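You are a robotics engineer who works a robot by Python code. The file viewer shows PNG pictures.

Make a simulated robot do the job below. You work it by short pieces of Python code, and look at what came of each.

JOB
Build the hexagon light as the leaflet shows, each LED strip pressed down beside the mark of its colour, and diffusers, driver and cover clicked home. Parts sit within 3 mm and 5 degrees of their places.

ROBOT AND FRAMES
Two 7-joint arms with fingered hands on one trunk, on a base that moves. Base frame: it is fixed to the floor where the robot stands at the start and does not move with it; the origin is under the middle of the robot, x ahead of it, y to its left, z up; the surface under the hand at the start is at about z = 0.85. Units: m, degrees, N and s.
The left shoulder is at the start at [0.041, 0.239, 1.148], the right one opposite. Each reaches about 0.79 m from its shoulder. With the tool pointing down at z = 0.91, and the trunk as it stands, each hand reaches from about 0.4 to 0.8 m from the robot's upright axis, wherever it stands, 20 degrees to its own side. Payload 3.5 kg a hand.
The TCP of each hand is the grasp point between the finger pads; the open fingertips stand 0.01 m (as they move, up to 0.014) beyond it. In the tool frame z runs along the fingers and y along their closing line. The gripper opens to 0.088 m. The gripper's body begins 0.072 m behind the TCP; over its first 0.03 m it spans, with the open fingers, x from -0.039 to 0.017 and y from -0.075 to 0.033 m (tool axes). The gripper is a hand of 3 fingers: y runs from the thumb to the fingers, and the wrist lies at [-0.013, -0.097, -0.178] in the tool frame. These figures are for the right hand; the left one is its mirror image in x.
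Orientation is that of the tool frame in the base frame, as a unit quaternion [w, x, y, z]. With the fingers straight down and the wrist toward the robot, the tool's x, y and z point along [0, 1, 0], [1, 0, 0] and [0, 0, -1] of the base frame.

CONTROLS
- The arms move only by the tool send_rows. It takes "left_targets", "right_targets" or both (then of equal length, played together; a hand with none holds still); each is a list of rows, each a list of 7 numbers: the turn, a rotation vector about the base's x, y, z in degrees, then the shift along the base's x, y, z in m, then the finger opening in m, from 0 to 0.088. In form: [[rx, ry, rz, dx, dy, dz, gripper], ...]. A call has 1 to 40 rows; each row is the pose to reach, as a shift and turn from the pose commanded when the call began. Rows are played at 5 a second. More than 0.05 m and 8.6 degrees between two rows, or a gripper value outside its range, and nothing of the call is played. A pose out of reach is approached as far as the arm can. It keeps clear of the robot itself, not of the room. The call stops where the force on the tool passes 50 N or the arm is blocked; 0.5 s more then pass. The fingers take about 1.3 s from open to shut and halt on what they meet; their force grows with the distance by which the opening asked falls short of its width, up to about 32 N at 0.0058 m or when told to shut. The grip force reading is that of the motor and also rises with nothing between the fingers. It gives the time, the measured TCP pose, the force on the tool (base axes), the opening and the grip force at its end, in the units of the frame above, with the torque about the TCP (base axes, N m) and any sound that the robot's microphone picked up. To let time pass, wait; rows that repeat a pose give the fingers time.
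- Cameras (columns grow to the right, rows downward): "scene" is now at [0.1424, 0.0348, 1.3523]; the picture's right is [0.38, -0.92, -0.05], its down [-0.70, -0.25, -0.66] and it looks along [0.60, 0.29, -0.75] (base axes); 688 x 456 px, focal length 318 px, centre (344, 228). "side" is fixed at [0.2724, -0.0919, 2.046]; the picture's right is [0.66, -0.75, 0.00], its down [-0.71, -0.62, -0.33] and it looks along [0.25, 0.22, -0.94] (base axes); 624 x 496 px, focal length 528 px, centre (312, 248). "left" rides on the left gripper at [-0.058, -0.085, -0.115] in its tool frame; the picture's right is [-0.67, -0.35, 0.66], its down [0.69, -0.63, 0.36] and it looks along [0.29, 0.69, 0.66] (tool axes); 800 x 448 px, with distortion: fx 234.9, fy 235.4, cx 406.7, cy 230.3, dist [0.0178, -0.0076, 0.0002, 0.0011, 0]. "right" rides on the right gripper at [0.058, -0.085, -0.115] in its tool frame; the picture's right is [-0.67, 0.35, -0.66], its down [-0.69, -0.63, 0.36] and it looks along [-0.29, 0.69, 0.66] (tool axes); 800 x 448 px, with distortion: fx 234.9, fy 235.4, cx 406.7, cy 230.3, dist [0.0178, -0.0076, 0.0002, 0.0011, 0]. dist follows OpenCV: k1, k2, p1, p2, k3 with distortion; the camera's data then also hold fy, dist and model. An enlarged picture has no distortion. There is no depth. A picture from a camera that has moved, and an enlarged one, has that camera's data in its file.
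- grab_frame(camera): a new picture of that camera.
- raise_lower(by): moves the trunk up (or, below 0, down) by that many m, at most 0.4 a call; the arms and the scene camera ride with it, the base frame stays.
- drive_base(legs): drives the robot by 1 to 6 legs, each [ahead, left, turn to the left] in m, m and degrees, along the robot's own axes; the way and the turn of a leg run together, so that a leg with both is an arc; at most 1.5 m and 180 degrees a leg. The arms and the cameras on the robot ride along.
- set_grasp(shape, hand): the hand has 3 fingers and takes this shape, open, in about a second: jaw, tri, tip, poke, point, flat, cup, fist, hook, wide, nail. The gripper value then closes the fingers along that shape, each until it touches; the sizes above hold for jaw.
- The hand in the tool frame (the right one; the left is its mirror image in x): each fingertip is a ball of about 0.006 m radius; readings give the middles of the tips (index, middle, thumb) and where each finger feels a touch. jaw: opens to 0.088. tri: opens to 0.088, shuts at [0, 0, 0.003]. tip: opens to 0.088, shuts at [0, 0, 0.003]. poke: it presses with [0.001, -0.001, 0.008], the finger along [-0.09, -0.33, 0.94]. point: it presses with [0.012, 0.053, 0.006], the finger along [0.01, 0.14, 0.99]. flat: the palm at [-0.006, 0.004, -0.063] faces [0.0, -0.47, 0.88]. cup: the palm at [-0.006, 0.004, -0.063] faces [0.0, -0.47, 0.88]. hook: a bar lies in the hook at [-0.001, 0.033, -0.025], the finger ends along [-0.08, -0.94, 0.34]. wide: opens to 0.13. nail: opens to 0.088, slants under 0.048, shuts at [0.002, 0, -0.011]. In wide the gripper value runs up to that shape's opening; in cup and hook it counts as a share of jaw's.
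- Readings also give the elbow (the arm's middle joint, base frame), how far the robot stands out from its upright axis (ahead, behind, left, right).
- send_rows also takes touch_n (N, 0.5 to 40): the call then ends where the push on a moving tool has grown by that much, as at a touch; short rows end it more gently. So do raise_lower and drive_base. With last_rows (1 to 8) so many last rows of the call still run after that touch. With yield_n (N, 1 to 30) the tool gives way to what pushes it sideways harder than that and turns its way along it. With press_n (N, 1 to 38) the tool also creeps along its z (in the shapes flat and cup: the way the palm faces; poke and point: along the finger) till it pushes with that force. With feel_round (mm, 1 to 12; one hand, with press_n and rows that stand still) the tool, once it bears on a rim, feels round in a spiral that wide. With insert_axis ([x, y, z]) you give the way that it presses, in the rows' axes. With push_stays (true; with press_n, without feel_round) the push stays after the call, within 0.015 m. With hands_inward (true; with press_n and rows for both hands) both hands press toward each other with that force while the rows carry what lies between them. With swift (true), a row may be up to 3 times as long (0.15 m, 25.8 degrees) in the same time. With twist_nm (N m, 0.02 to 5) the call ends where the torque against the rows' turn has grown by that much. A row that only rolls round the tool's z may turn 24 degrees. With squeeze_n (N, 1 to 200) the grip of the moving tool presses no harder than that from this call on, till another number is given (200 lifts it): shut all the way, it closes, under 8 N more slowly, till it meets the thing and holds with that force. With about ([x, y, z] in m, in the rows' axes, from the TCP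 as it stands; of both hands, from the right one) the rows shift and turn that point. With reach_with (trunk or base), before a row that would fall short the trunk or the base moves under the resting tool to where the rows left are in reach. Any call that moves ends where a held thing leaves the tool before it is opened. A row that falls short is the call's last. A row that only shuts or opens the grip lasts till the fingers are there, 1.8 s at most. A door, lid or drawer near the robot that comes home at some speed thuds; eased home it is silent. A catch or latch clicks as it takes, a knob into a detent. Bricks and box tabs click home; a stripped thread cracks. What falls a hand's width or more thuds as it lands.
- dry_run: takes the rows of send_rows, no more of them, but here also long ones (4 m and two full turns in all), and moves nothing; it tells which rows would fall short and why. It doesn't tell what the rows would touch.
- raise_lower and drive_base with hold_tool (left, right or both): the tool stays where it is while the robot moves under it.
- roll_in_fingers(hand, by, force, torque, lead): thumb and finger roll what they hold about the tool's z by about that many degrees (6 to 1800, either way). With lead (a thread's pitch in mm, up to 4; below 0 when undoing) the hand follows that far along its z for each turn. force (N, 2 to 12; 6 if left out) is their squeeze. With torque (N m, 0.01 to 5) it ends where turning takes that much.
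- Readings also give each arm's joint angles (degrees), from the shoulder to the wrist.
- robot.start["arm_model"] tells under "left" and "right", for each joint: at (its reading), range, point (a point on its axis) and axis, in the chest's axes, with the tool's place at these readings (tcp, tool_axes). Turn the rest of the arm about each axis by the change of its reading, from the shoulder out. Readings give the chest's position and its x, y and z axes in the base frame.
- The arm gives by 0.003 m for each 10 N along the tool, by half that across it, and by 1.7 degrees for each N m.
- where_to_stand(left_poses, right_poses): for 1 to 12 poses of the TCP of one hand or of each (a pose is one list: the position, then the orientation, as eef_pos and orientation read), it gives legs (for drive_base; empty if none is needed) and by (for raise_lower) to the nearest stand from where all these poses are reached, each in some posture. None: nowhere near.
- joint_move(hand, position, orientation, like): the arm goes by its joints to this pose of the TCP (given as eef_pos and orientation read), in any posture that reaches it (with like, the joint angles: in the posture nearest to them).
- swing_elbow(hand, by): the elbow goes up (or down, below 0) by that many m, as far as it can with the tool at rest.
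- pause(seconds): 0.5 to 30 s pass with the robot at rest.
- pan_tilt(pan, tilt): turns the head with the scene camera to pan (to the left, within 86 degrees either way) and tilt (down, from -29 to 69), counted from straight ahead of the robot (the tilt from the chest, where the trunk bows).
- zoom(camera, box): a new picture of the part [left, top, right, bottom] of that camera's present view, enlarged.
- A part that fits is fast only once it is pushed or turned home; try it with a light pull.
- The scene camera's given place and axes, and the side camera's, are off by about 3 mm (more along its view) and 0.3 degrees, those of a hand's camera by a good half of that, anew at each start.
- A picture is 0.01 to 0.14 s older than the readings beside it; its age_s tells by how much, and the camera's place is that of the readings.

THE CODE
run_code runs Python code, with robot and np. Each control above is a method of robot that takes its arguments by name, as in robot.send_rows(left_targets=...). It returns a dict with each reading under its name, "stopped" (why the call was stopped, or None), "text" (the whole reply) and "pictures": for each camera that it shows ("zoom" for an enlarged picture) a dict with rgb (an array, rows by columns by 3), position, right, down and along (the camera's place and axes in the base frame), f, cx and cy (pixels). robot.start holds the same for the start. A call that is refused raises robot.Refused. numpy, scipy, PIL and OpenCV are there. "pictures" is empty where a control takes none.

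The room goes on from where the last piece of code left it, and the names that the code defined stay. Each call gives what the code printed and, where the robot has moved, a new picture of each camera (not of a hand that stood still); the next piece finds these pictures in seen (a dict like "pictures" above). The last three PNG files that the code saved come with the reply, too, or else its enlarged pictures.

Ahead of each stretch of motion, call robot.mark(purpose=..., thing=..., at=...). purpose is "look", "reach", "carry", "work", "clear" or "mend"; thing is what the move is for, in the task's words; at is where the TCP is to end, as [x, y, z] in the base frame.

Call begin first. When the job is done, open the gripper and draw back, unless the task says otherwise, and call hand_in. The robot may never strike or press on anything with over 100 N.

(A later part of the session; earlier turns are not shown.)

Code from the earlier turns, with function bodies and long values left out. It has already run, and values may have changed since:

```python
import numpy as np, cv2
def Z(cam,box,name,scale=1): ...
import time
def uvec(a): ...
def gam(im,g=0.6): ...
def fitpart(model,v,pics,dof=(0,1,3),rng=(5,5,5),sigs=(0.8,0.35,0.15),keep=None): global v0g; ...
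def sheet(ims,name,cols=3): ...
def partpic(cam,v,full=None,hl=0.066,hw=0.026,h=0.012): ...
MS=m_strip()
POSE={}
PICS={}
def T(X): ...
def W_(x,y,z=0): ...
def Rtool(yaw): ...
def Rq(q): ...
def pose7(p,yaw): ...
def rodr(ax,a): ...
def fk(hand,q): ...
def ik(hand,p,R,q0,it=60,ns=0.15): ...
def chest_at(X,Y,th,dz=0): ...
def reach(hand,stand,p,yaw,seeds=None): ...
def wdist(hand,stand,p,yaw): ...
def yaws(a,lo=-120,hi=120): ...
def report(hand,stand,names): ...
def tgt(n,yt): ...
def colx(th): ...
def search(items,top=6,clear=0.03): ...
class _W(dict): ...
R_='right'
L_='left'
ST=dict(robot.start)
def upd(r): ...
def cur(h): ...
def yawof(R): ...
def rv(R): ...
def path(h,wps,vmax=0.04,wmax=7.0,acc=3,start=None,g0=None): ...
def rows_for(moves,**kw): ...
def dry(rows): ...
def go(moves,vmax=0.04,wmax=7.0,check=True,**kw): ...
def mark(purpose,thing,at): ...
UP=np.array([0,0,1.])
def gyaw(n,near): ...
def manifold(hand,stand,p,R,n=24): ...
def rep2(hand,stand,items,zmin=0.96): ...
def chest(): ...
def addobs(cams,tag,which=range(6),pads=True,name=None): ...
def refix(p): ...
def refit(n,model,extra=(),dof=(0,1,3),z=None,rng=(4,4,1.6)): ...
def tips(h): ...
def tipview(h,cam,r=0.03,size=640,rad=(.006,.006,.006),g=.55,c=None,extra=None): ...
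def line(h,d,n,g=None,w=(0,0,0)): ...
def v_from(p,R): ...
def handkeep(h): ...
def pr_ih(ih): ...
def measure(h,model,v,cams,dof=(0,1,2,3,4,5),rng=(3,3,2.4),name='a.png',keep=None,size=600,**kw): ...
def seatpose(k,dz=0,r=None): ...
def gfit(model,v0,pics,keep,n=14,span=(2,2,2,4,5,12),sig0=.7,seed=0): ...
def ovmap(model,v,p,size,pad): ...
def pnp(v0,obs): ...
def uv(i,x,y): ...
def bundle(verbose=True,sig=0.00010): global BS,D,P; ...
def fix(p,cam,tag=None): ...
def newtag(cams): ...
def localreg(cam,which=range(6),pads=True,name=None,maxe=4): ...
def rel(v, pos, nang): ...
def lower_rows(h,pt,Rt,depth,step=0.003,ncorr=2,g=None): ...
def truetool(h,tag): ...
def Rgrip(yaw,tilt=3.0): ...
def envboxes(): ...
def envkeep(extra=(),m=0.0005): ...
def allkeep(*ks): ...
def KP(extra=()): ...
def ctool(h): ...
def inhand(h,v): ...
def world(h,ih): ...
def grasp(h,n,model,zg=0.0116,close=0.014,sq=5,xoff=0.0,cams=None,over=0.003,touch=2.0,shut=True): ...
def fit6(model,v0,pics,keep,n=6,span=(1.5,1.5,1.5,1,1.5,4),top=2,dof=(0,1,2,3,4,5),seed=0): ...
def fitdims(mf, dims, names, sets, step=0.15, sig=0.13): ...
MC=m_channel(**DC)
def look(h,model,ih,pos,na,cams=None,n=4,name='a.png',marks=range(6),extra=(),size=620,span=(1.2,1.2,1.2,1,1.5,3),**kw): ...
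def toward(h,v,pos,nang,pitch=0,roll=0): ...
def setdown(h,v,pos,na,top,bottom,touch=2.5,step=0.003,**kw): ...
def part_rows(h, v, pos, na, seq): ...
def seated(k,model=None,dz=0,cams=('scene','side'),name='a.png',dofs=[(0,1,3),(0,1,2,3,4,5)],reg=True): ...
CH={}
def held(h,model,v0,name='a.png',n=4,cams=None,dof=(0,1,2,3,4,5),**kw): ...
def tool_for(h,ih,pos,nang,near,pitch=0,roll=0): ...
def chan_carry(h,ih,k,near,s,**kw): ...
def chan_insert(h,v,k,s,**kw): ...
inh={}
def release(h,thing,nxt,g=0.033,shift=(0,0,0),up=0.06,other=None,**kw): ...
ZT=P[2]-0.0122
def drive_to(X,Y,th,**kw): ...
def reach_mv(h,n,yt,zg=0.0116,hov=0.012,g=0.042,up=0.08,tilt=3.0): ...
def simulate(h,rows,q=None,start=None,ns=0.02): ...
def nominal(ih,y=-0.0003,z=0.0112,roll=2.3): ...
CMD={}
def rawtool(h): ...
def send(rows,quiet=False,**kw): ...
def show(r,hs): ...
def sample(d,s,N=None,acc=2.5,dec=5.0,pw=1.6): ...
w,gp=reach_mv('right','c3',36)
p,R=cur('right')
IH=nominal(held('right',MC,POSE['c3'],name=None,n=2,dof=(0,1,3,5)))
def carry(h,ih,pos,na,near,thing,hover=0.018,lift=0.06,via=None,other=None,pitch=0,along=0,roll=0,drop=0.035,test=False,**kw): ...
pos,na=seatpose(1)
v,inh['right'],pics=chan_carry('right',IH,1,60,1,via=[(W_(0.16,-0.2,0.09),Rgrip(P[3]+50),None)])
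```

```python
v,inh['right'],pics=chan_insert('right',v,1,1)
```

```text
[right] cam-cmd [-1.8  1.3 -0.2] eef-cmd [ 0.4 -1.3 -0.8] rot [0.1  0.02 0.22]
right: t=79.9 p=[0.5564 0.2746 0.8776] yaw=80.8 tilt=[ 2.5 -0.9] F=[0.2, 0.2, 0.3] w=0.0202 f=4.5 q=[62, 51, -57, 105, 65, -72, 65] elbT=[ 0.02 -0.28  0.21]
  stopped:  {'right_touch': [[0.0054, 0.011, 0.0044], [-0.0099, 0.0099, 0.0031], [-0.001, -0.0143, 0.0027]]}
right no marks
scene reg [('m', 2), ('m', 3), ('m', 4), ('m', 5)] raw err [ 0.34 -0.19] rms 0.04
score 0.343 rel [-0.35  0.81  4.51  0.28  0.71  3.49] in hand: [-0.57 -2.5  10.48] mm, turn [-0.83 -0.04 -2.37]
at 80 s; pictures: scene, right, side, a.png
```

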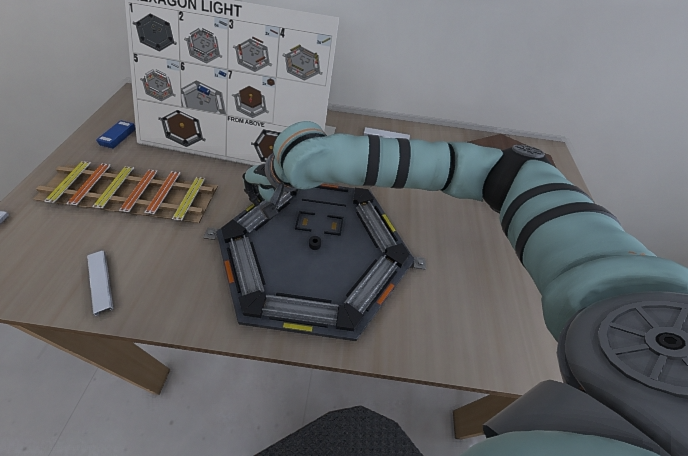

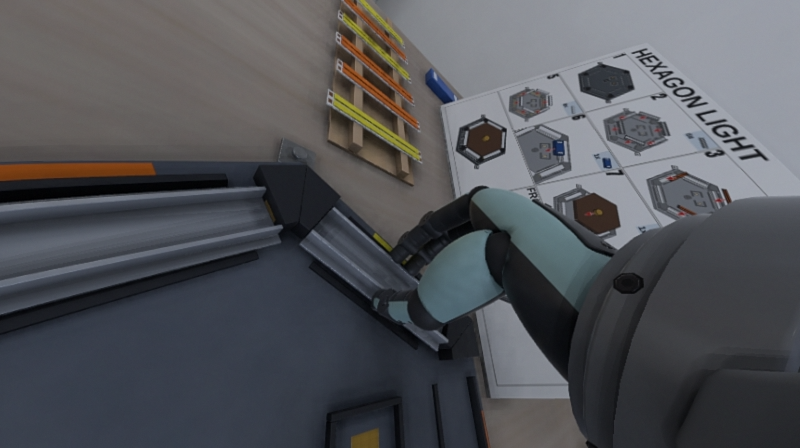

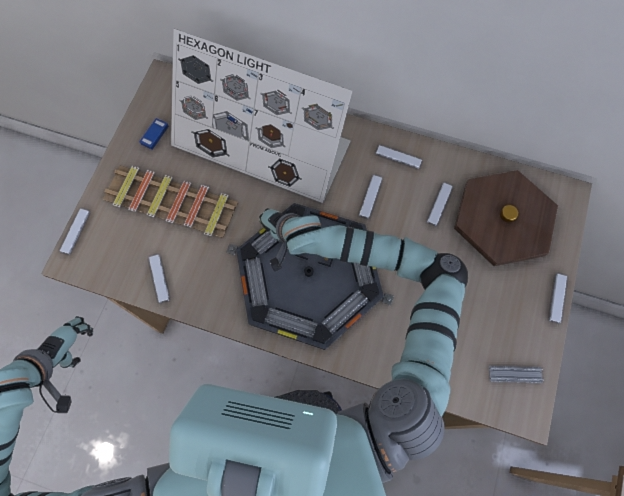

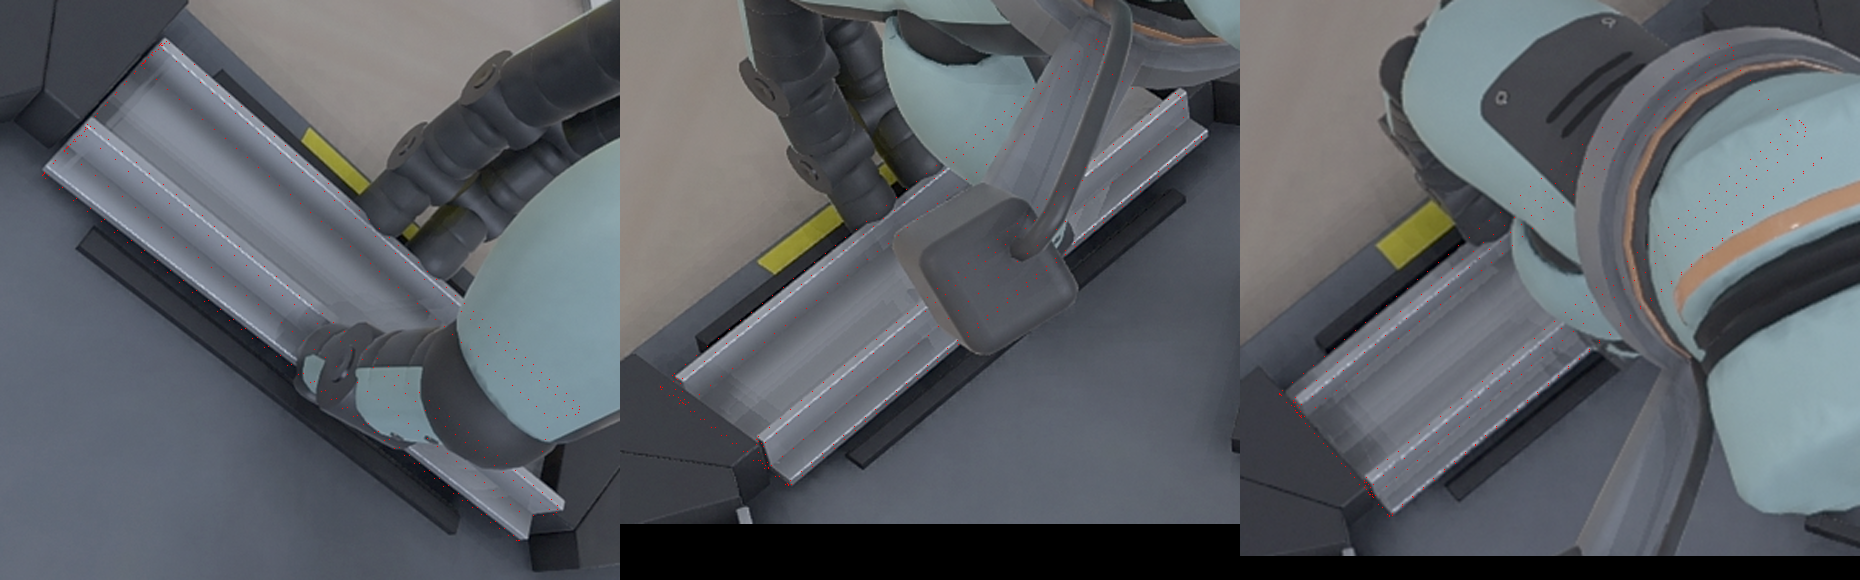

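```python
mark('clear','channel',cur('right')[0]+UP*.06)
r=send({'right':np.array([np.r_[0,0,0,0,0,0.0005,0.033]])})
SEEDM=[[60,35,-50,80,80,-80,60],[20,50,10,90,110,-100,-10],[80,25,-80,105,65,-90,110],[-20,60,45,100,120,-100,-20],[100,10,-100,110,60,-70,120]]
def bestm(hand,stand,n,yt,zmin=0.95):
    p,y=tgt(n,yt); t,Rc=chest_at(*stand); b=-1
    for s in SEEDM:
        q,e,mg=ik(hand,Rc.T@(p-t),Rc.T@Rtool(y),s,it=28,ns=0.1)
        if e<0.001 and q[5]<0:
            el=T(Rc@fk(hand,q)[2][3]+t)
            if el[2]>0.10 or el[0]<-0.30: b=max(b,mg)
    return round(b)
items=[(L_,'s1',-90),(L_,'s6',-90),(L_,0,0),(L_,1,-120),(L_,2,-60),(L_,3,0),(L_,4,-120),(L_,5,-60),(L_,'d5',-54),(L_,'d6',-88),(R_,'c4',17),(R_,0,0),(R_,1,60),(R_,2,60),(R_,3,30),(R_,4,60)]
t0=time.time()
for st in [(-0.47,0.08,-10),(-0.50,0.08,-10),(-0.50,0.04,-15),(-0.52,0.1,-15),(-0.53,0.06,-22),(-0.47,0.12,0),(-0.49,0.16,0),(-0.46,0.16,10),(-0.56,0.12,-30),(-0.52,0.2,-10)]:
    print(st,[bestm(h,st,n,y) for h,n,y in items])
print(time.time()-t0)
```

```text
[right] cam-cmd [-1.6 -0.2 -0.6] eef-cmd [ 0.5 -1.4 -0.8] rot [0.02 0.03 0.22]
right: t=81.3 p=[0.5565 0.2745 0.8781] yaw=80.8 tilt=[ 2.5 -0.9] F=[0.2, 0.2, 0.2] w=0.0329 f=0.1 q=[62, 52, -57, 105, 65, -72, 65] elbT=[ 0.02 -0.28  0.21]
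(-0.47, 0.08, -10) [28, 46, 51, 41, 14, 11, 38, 45, 5, 19, 65, 49, 44, 38, 10, 28]
(-0.5, 0.08, -10) [33, 47, 50, 42, 20, 13, 36, 43, 10, 20, 68, 45, 39, 45, 16, 35]
(-0.5, 0.04, -15) [29, 42, 59, 36, 14, 12, 50, 59, 12, 16, 65, 28, 22, 38, 24, 40]
(-0.52, 0.1, -15) [33, 48, 51, 43, 21, 14, 38, 46, 9, 21, 54, 34, 30, 47, 23, 46]
(-0.53, 0.06, -22) [30, 42, 61, 36, 15, 12, 51, 65, 12, 17, 55, -1, -1, 30, 35, 53]
(-0.47, 0.12, 0) [35, 53, 27, 39, 27, 12, 19, 19, 7, 24, 60, 53, 54, 24, -1, 22]
(-0.49, 0.16, 0) [40, 53, -1, 23, 35, 20, -1, -1, 10, 28, 52, 56, 57, 26, 2, 29]
(-0.46, 0.16, 10) [41, 47, -1, -1, 39, 14, -1, -1, 12, 29, 55, 37, 38, 10, -1, 17]
(-0.56, 0.12, -30) [30, 45, 65, 40, 18, 12, 52, 65, 9, 20, -1, -1, -1, 24, 46, 41]
(-0.52, 0.2, -10) [39, 55, -1, 22, 37, 23, -1, -1, 8, 30, -1, 57, 47, 41, 16, 48]
8.608381271362305
at 81 s; pictures: scene, right, side
```

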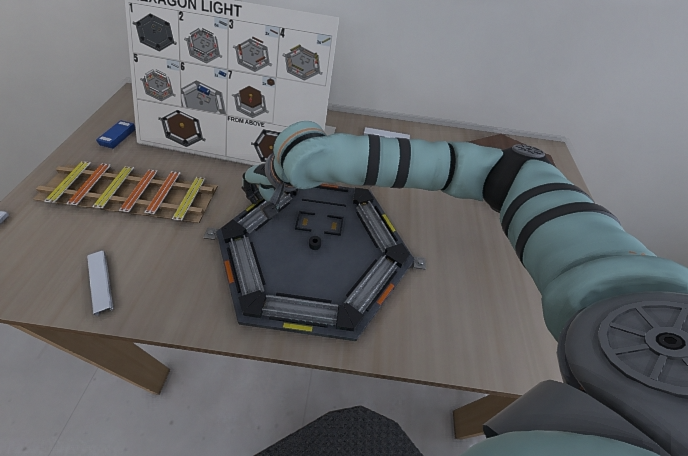

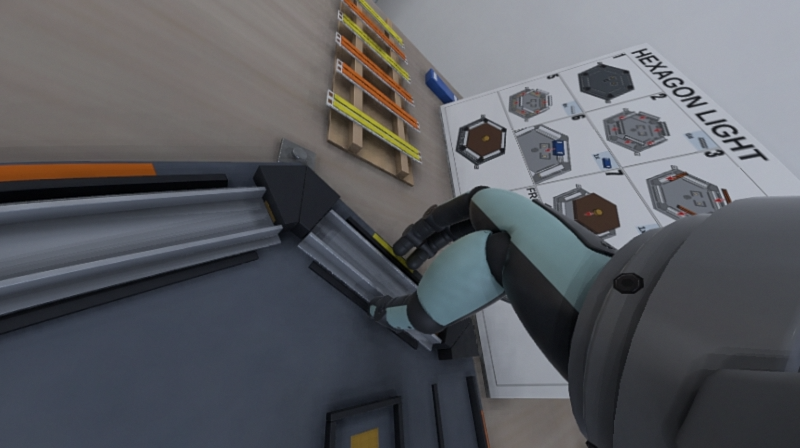

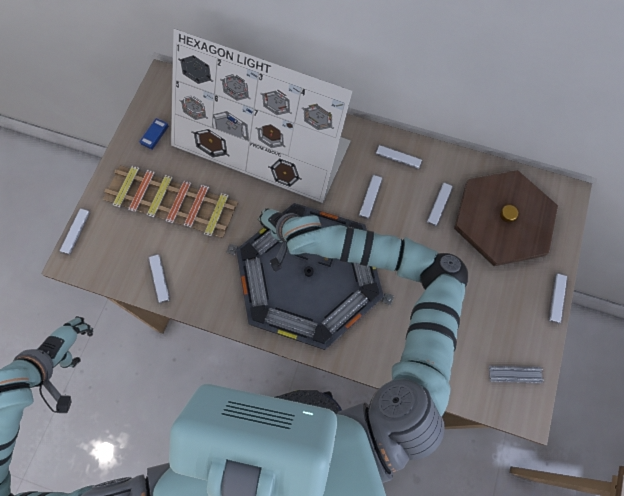

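```python
SB=(-0.51,0.09,-13)
p,R=cur('right'); r=go({'right':[(p+UP*0.05,None,0.042),(p+UP*0.085-uvec(P[3])*0.03,None,None)]})
def resetcmd(hs=('left','right')):
    for h in hs: CMD[h]=rawtool(h)
mark('reach','channel',POSE['c4'][:3]+UP*0.0116)
r=drive_to(*SB); resetcmd()
w,gp=reach_mv('right','c4',17); r=go({'right':w})
mark('look','base plate',ST['right_eef_pos'])
r=upd(robot.pan_tilt(pan=12,tilt=46))
CH[1],_=seated(1)
```

```text
[right] cam-cmd [-2.2  0.5 -0.2] eef-cmd [ 0.7  0.  -0.1] rot [0.02 0.11 0.17]
right: t=82.9 p=[0.5291 0.2643 0.9638] yaw=80.8 tilt=[ 2.5 -1. ] F=[0.5, -0.1, 0.6] w=0.0409 f=0.0 q=[71, 55, -55, 114, 77, -85, 74] elbT=[ 0.03 -0.27  0.25]
leg [-0.016120654587724808, 0.20671193239366228, -47.492320240711194]
None [0.0296, 0.035, 10.5] [-0.5144  0.0913] -12.3076797592888 left [-0.0862  0.3028  0.1675] right [-0.0212 -0.1245  0.1126]
  [right] cam-cmd [-0.6 -2.7 -2. ] eef-cmd [ 0.6 -2.7 -1.7] rot [-0.06 -0.22  0.24]
right: t=89.1 p=[ 0.6674 -0.348   0.8749] yaw=39.8 tilt=[ 2.1 -2.5] F=[-0.3, 0.5, 0.6] w=0.0409 f=0.0 q=[40, 75, -34, 68, 124, -59, -28] elbT=[-0.44 -0.45  0.24]
scene reg [('m', 0), ('m', 1), ('m', 2), ('m', 3), ('m', 4), ('m', 5)] raw err [ 0.03 -0.01] rms 0.05
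seat 1 0.442 [ 0.82  0.25  0.   -0.   -0.    0.  ]
seat 1 0.446 [ 0.59 -0.05  0.7   0.08 -0.2  -0.04]
at 91 s; pictures: scene, right, left, side, a.png
```

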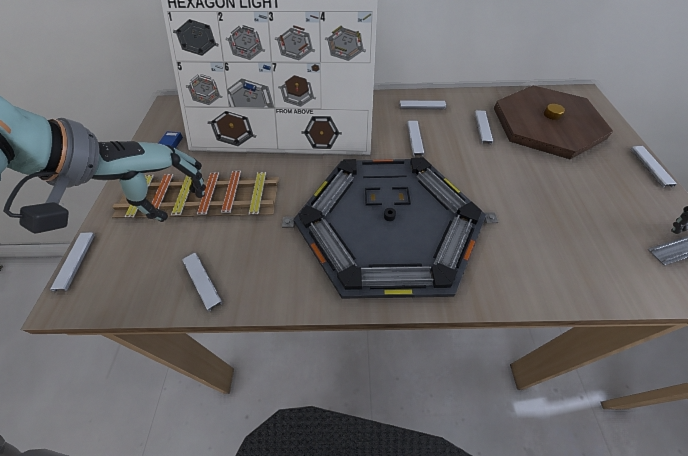

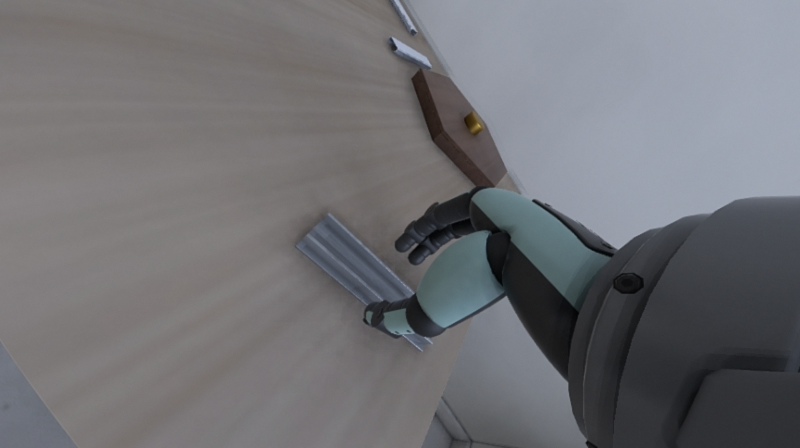

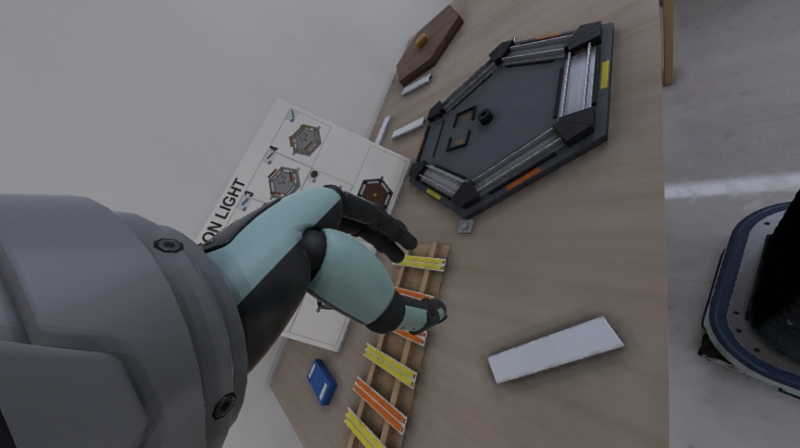

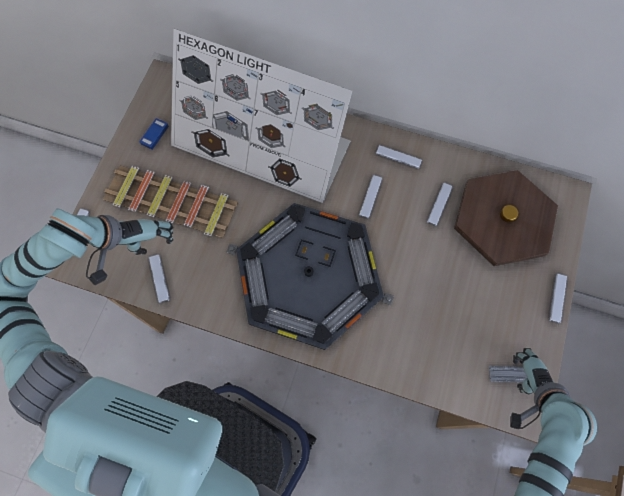

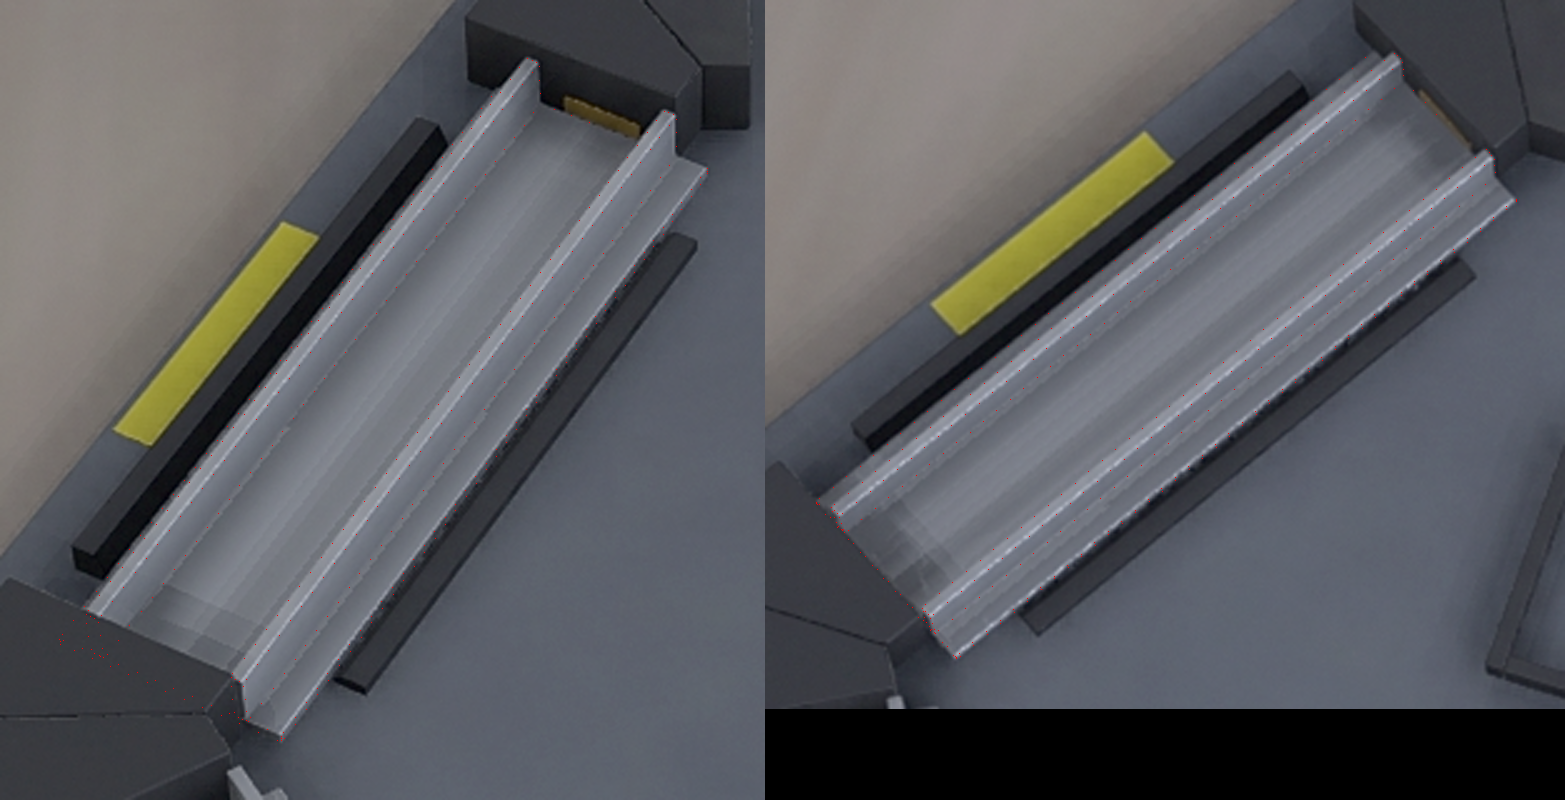

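```python
mark('reach','channel',POSE['c4'][:3]+UP*0.0116)
r=grasp('right','c4',MC)
IH=nominal(held('right',MC,POSE['c4'],name=None,n=2,dof=(0,1,3,5)))
v,inh['right'],pics=chan_carry('right',IH,0,0,1)
```

```text
centre by [2.1 1.6 0. ] -0.26 height 12.0 score 0.302
  [right] cam-cmd [ 0.4 -2.9  0.8] eef-cmd [ 1.5 -3.3 -0.8] rot [ 0.11 -0.05 -0.07]
right: t=92.5 p=[ 0.6704 -0.347   0.8613] yaw=39.2 tilt=[ 1.9 -2.3] F=[-0.2, 0.2, -0.1] w=0.0414 f=0.1 q=[40, 74, -34, 66, 123, -58, -28] elbT=[-0.44 -0.45  0.23]
  stopped: stopped in row 6 (right hand): the force on the tool changed by as much as was asked; the commanded pose now l {}
[[0.0046, 0.0262, 0.0031], [-0.0094, 0.0264, 0.0037], [0.0006, -0.0283, 0.0026]]
  [right] cam-cmd [ 0.4 -2.9  0.5] eef-cmd [ 1.5 -3.3 -1.1] rot [ 0.13 -0.09 -0.07]
right: t=93.6 p=[ 0.6704 -0.347   0.8613] yaw=39.2 tilt=[ 1.9 -2.3] F=[1.1, -0.8, 0.2] w=0.0243 f=4.9 q=[40, 74, -34, 66, 123, -58, -28] elbT=[-0.43 -0.45  0.23]
  stopped:  {'right_touch': [[0.0043, 0.0115, 0.0031], [-0.0101, 0.012, 0.0028], [0.0005, -0.0113, 0.0016]]}
[[0.0048, 0.0172, 0.0037], [-0.0096, 0.017, 0.0029], [0.0008, -0.0165, 0.0024]]
score 0.282 [  0.67    -0.3446   0.8511 -51.9416   0.      -5.0723] in hand: [ 1.    1.12 11.87] mm, turn [ 8.3  -0.18  1.16]
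  [right] cam-cmd [-0.5 -3.4 -0.4] eef-cmd [ 2.4 -1.6  0.1] rot [-0.07 -0.07  0.22]
right: t=98.5 p=[0.656  0.2004 0.8953] yaw=24.2 tilt=[ 5.3 -0.4] F=[-0.1, 0.1, -0.4] w=0.0222 f=5.0 q=[81, 18, -62, 62, 64, -71, 71] elbT=[-0.21 -0.21  0.22]
  stopped:  {'right_touch': [[0.0053, 0.0125, 0.0032], [-0.0097, 0.0119, 0.0028], [0.0, -0.012, 0.0017]]}
right reg [('m', 1)] raw err [-0.43 -1.53] rms 0.02
scene reg [('m', 1), ('m', 2), ('m', 3), ('m', 4), ('m', 5)] raw err [ 0.02 -0.09] rms 0.05
score 0.388 rel [-2.57 -0.51 21.6   1.86 -1.36 -1.06] in hand: [ 0.35 -0.36 10.92] mm, turn [ 3.7  -3.5  -0.41]
at 98 s; pictures: scene, right, side, a.png
```

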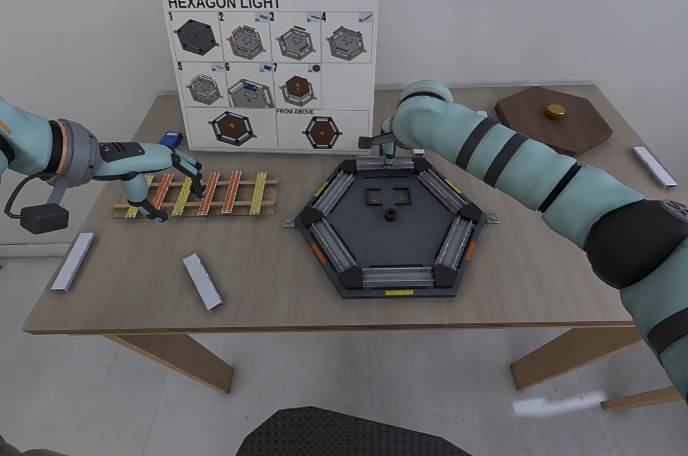

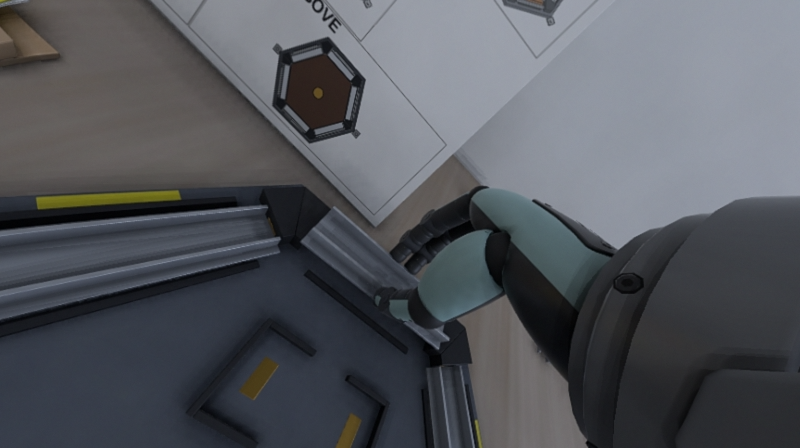

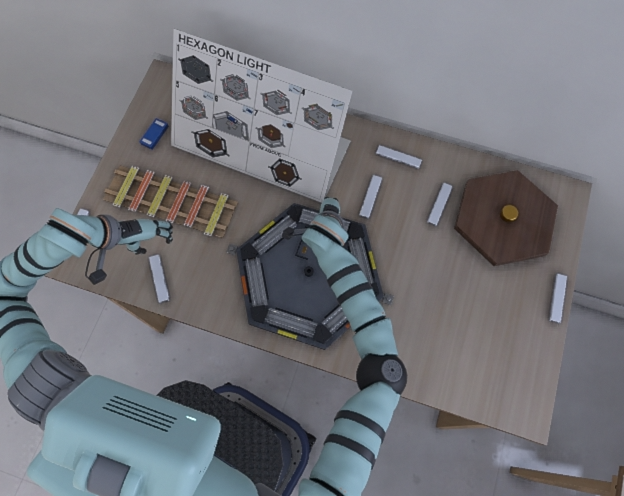

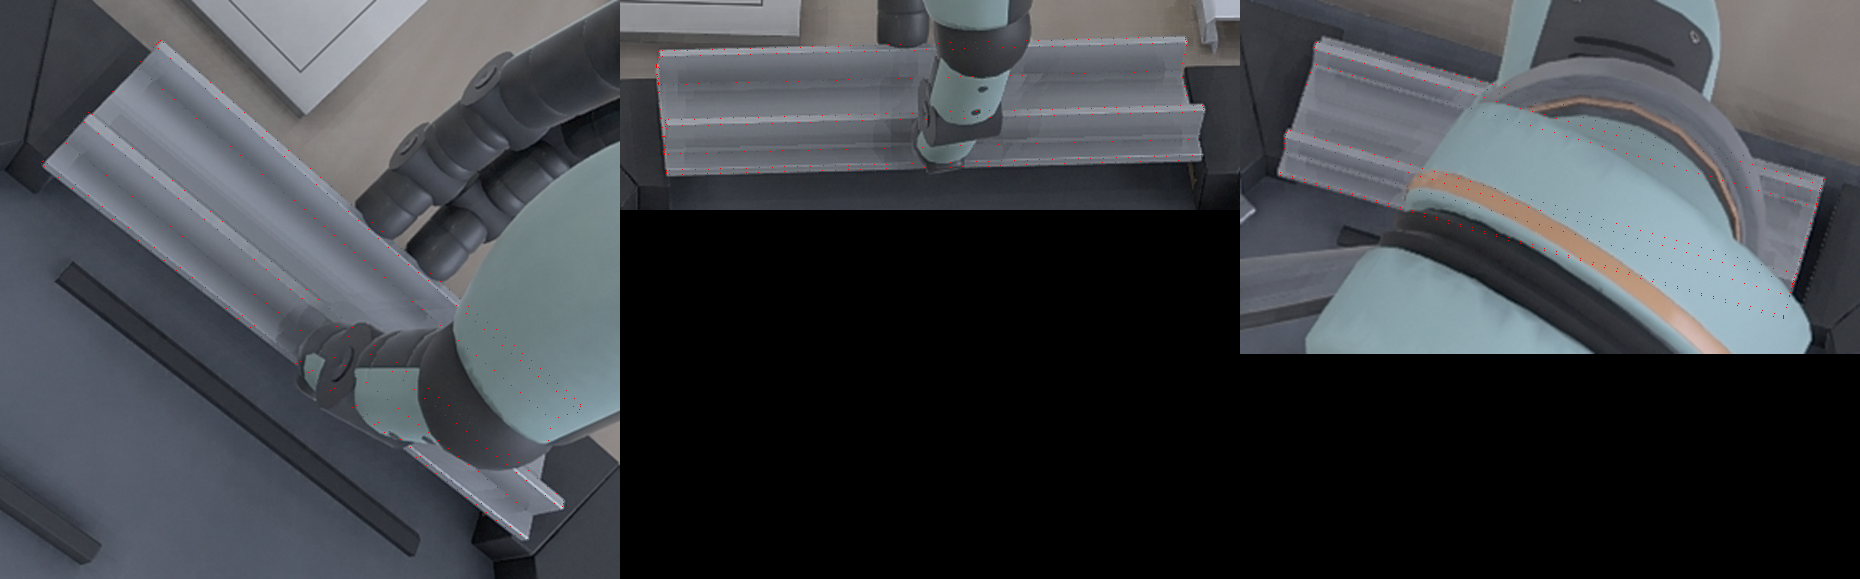

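```python
v,inh['right'],pics=chan_insert('right',v,0,1)
```

```text
[right] cam-cmd [ 0.  -1.9  1.9] eef-cmd [ 1.2 -3.6  1.4] rot [ 0.09 -0.03  0.02]
right: t=100.6 p=[0.6561 0.1961 0.8792] yaw=21.8 tilt=[ 4.7 -1.9] F=[-0.6, 0.1, -0.2] w=0.0222 f=4.7 q=[79, 17, -63, 61, 59, -70, 74] elbT=[-0.21 -0.2   0.21]
  stopped:  {'right_touch': [[0.0051, 0.0117, 0.0032], [-0.01, 0.0121, 0.0029], [0.0001, -0.0116, 0.0029]]}
right no marks
scene reg [('m', 1), ('m', 2), ('m', 3), ('m', 4), ('m', 5)] raw err [0.1 0. ] rms 0.05
score 0.383 rel [ 0.03  0.96  4.66 -0.44 -0.44  0.33] in hand: [ 0.22  0.03 12.03] mm, turn [ 3.28 -3.07 -0.19]
at 101 s; pictures: scene, right, side, a.png
```

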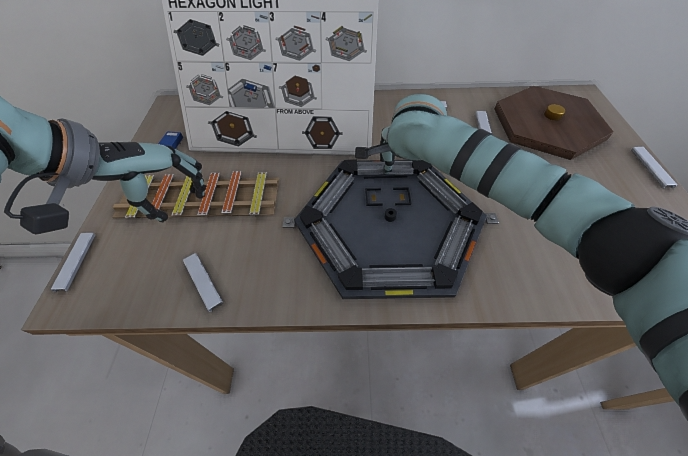

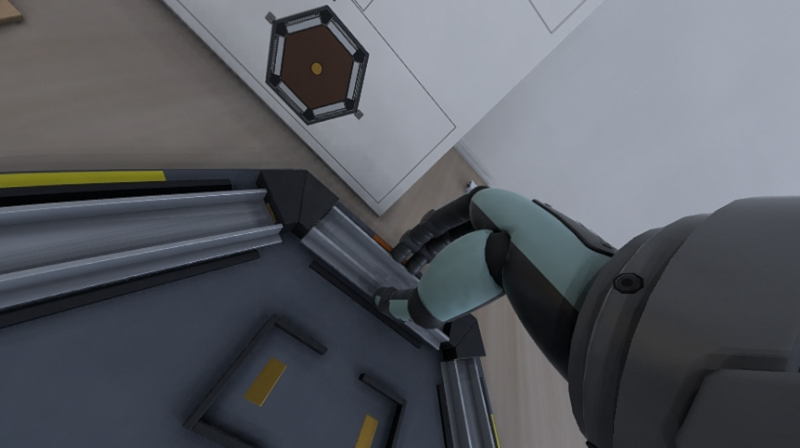

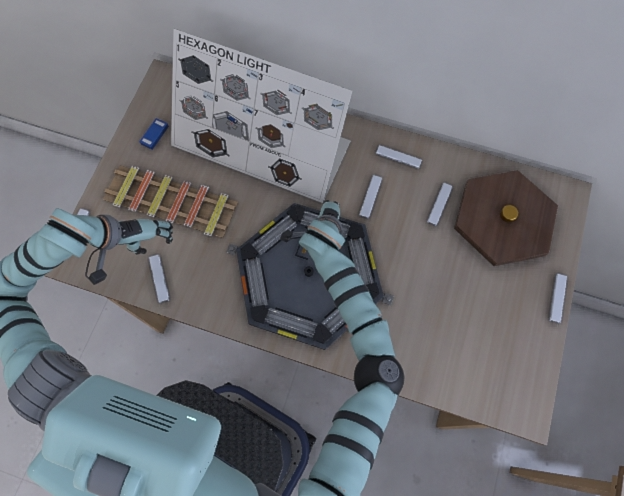

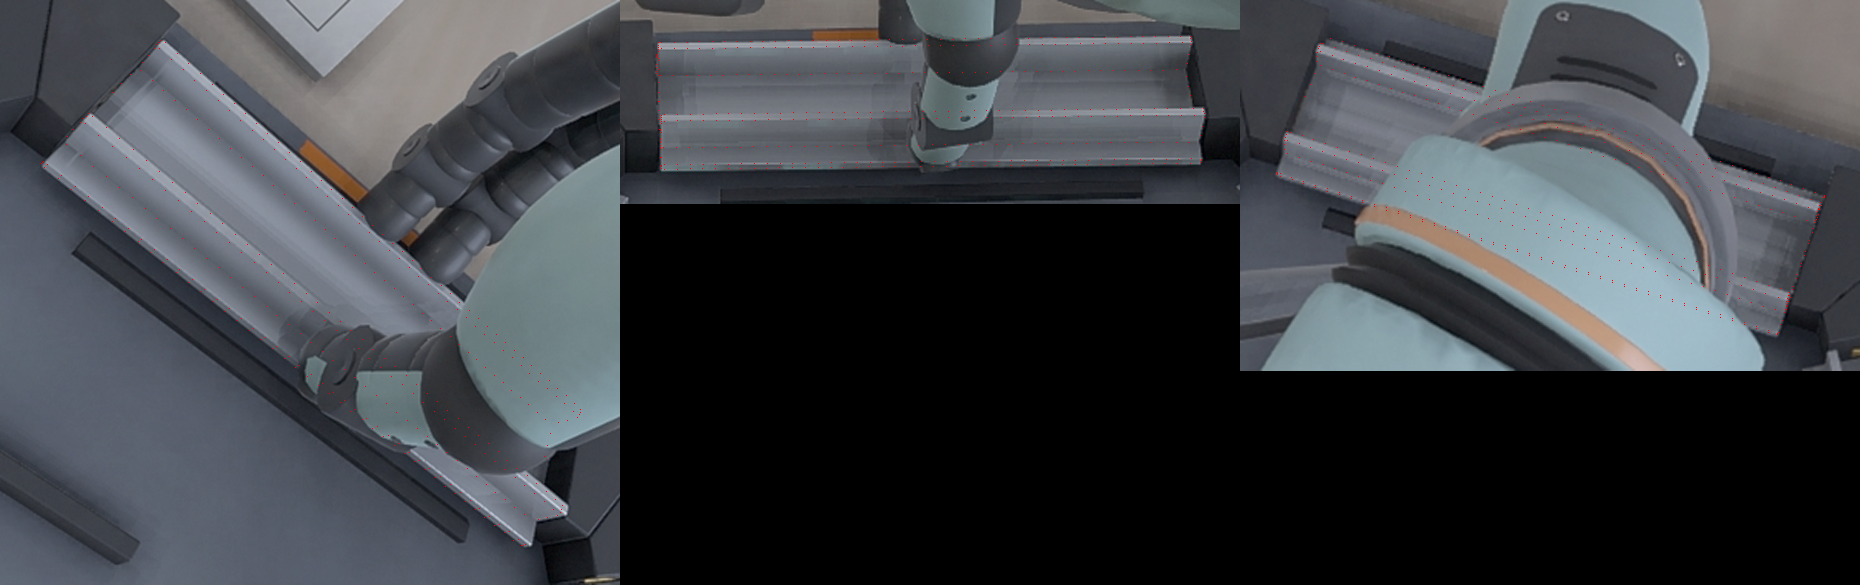

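```python
localreg('scene',pads=False); localreg('left',pads=False)
for n in ['s1','s2','s3','s4','s5','s6']:
    v=POSE[n].copy(); v[2]=ZT+0.014; PICS[n]=[refix(p) for p in PICS[n]]+[partpic('side',v,hw=.015,h=.003)]
    PICS[n]=PICS[n][1:]
    POSE[n],sc=fitpart(MS,v,PICS[n],dof=(0,1,2,3),rng=(4,4,.8),keep=None); print(n,POSE[n],T(POSE[n][:3]),round(sc,3))
parkR=W_(-0.07,-0.27,0.12)
w,gp=reach_mv('left','s5',-90,zg=0.0034,hov=0.022,g=0.03,up=0.07)
r=release('right','channel',[(parkR,Rgrip(P[3]+30),None)],shift=-uvec(P[3])*0.0005+UP*0.0004,other={'left':w})
CH[0],_=seated(0)
```

```text
scene reg [('m', 1), ('m', 2), ('m', 3), ('m', 4), ('m', 5)] raw err [ 0.1 -0. ] rms 0.05
left reg [('m', 1), ('m', 2), ('m', 3), ('m', 4)] raw err [1.15 1.52] rms 0.07
s1 [ 0.4076  0.6365  0.8653 22.8261  0.      0.    ] [0.0673 0.4992 0.0142] 0.439
s2 [ 0.4249  0.5988  0.8653 22.83    0.      0.    ] [0.0686 0.4578 0.0142] 0.465
s3 [ 0.4448  0.5552  0.8651 22.7952  0.      0.    ] [0.07   0.4099 0.014 ] 0.44
s4 [ 0.4642  0.5091  0.8649 22.8092  0.      0.    ] [0.07   0.3598 0.0139] 0.476
s5 [ 0.4853  0.468   0.865  22.8089  0.      0.    ] [0.0736 0.3138 0.0139] 0.484
s6 [ 0.5011  0.4155  0.8651 22.7641  0.      0.    ] [0.0678 0.2592 0.0141] 0.447
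  [right] cam-cmd [-2.2 -2.8  1.6] eef-cmd [ 1.2 -3.5 -0.9] rot [ 0.19 -0.12  0.27]
  [left] cam-cmd [-0.   0.4 -1.3] eef-cmd [ 0.1 -1.1 -2. ] rot [-0.19  0.14  0.05]
right: t=105.5 p=[ 0.5788 -0.1253  0.9689] yaw=53.3 tilt=[ 2.4 -2.1] F=[-1.2, 0.0, -0.2] w=0.0325 f=0.0 q=[55, 81, -44, 111, 105, -59, 15] elbT=[-0.42 -0.45  0.29]
left: t=105.5 p=[0.4842 0.4678 0.8895] yaw=-67.1 tilt=[-2.9 -0.9] F=[0.2, 0.3, 0.9] w=0.0313 f=0.1 q=[40, 41, 8, 75, 122, -129, -22] elbT=[-0.19  0.44  0.12]
scene reg [('m', 0), ('m', 1), ('m', 2), ('m', 3), ('m', 4), ('m', 5)] raw err [-0.03 -0.01] rms 0.05
seat 0 0.436 [ 0.68  0.1   0.   -0.32 -0.    0.  ]
seat 0 0.447 [ 0.67 -0.27  0.52 -0.32 -0.   -0.11]
at 106 s; pictures: scene, right, left, side, a.png
```

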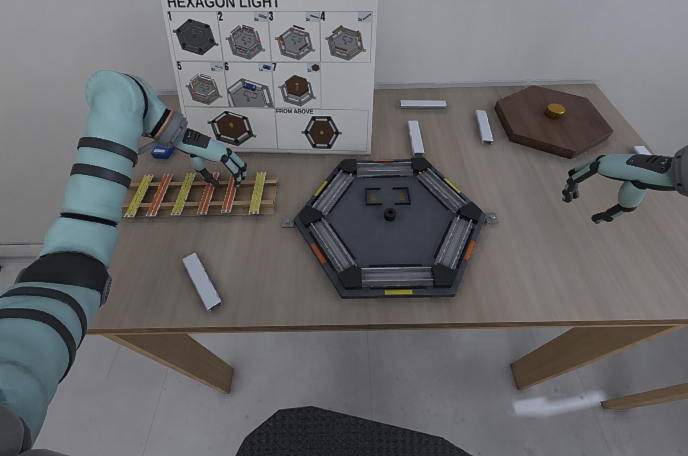

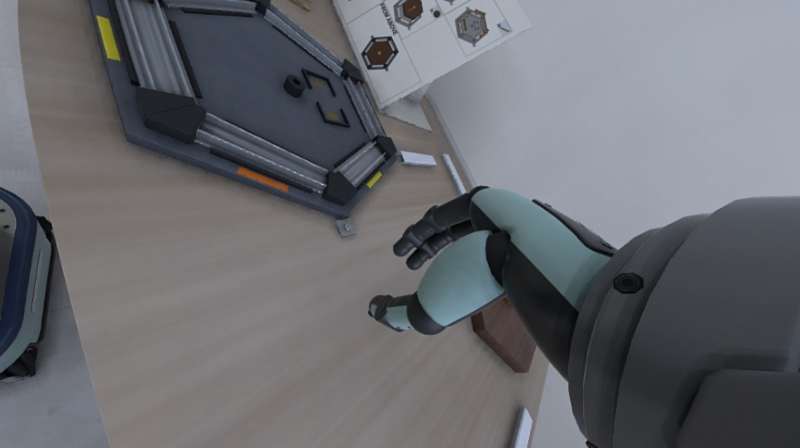

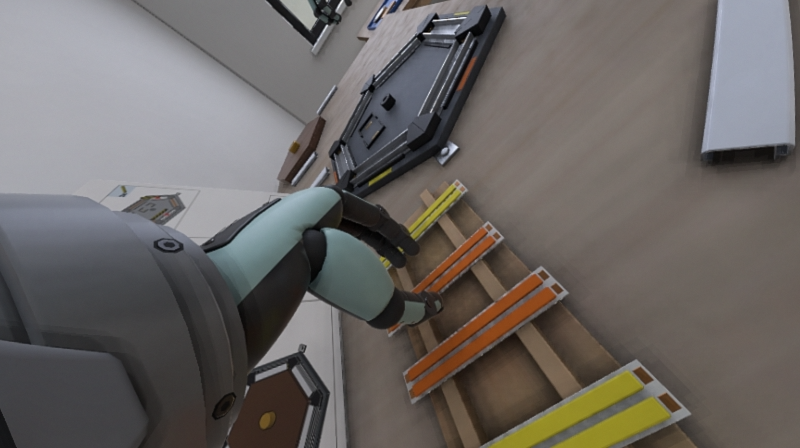

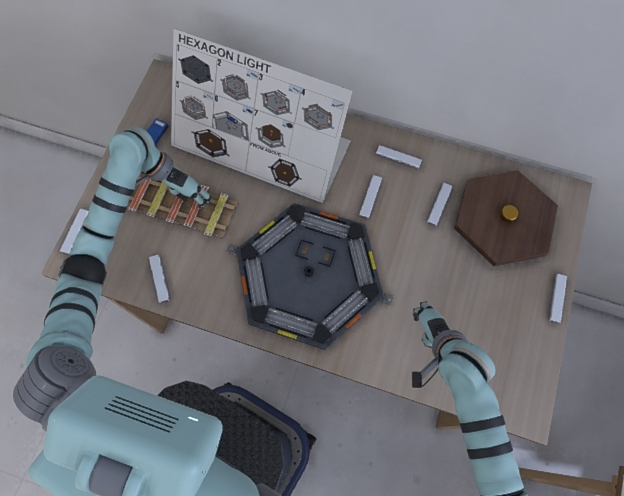

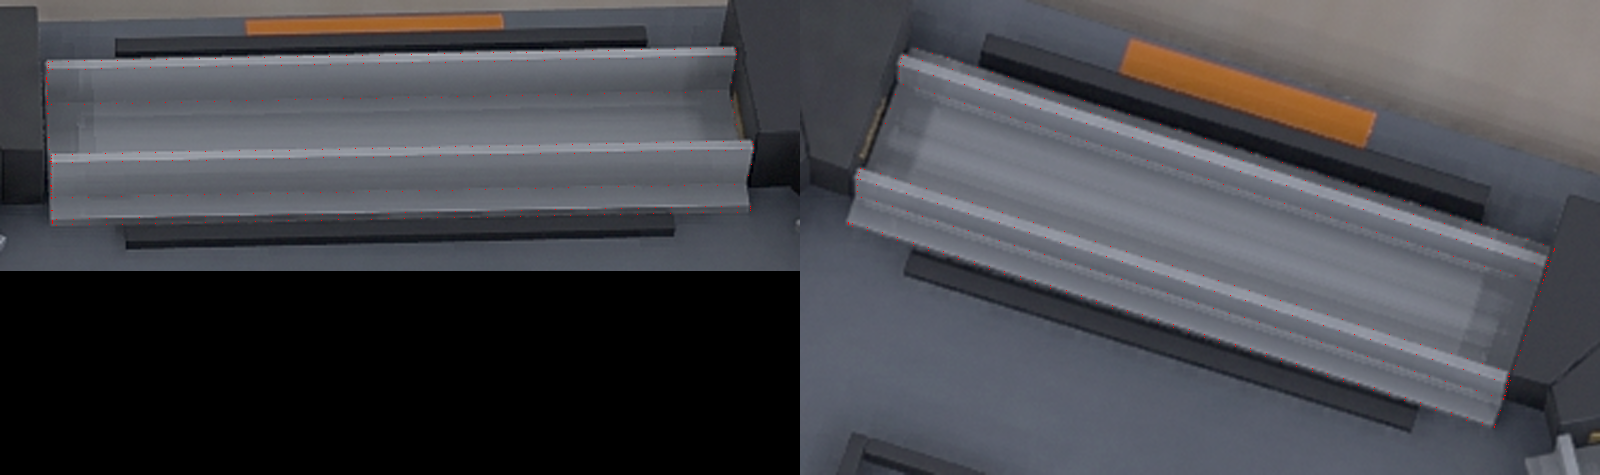

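```python
a1=Z('left',[600,340,734,430],'x.png')['rgb']; a2=Z('left',[690,110,800,185],'x.png')['rgb']; a3=Z('left',[480,240,614,330],'x.png')['rgb']; a4=Z('left',[370,340,504,430],'x.png')['rgb']
sheet([gam(a,.7) for a in (a1,a2,a3,a4)],'x.png',2)
```

```text
at 106 s; pictures: x.png
```

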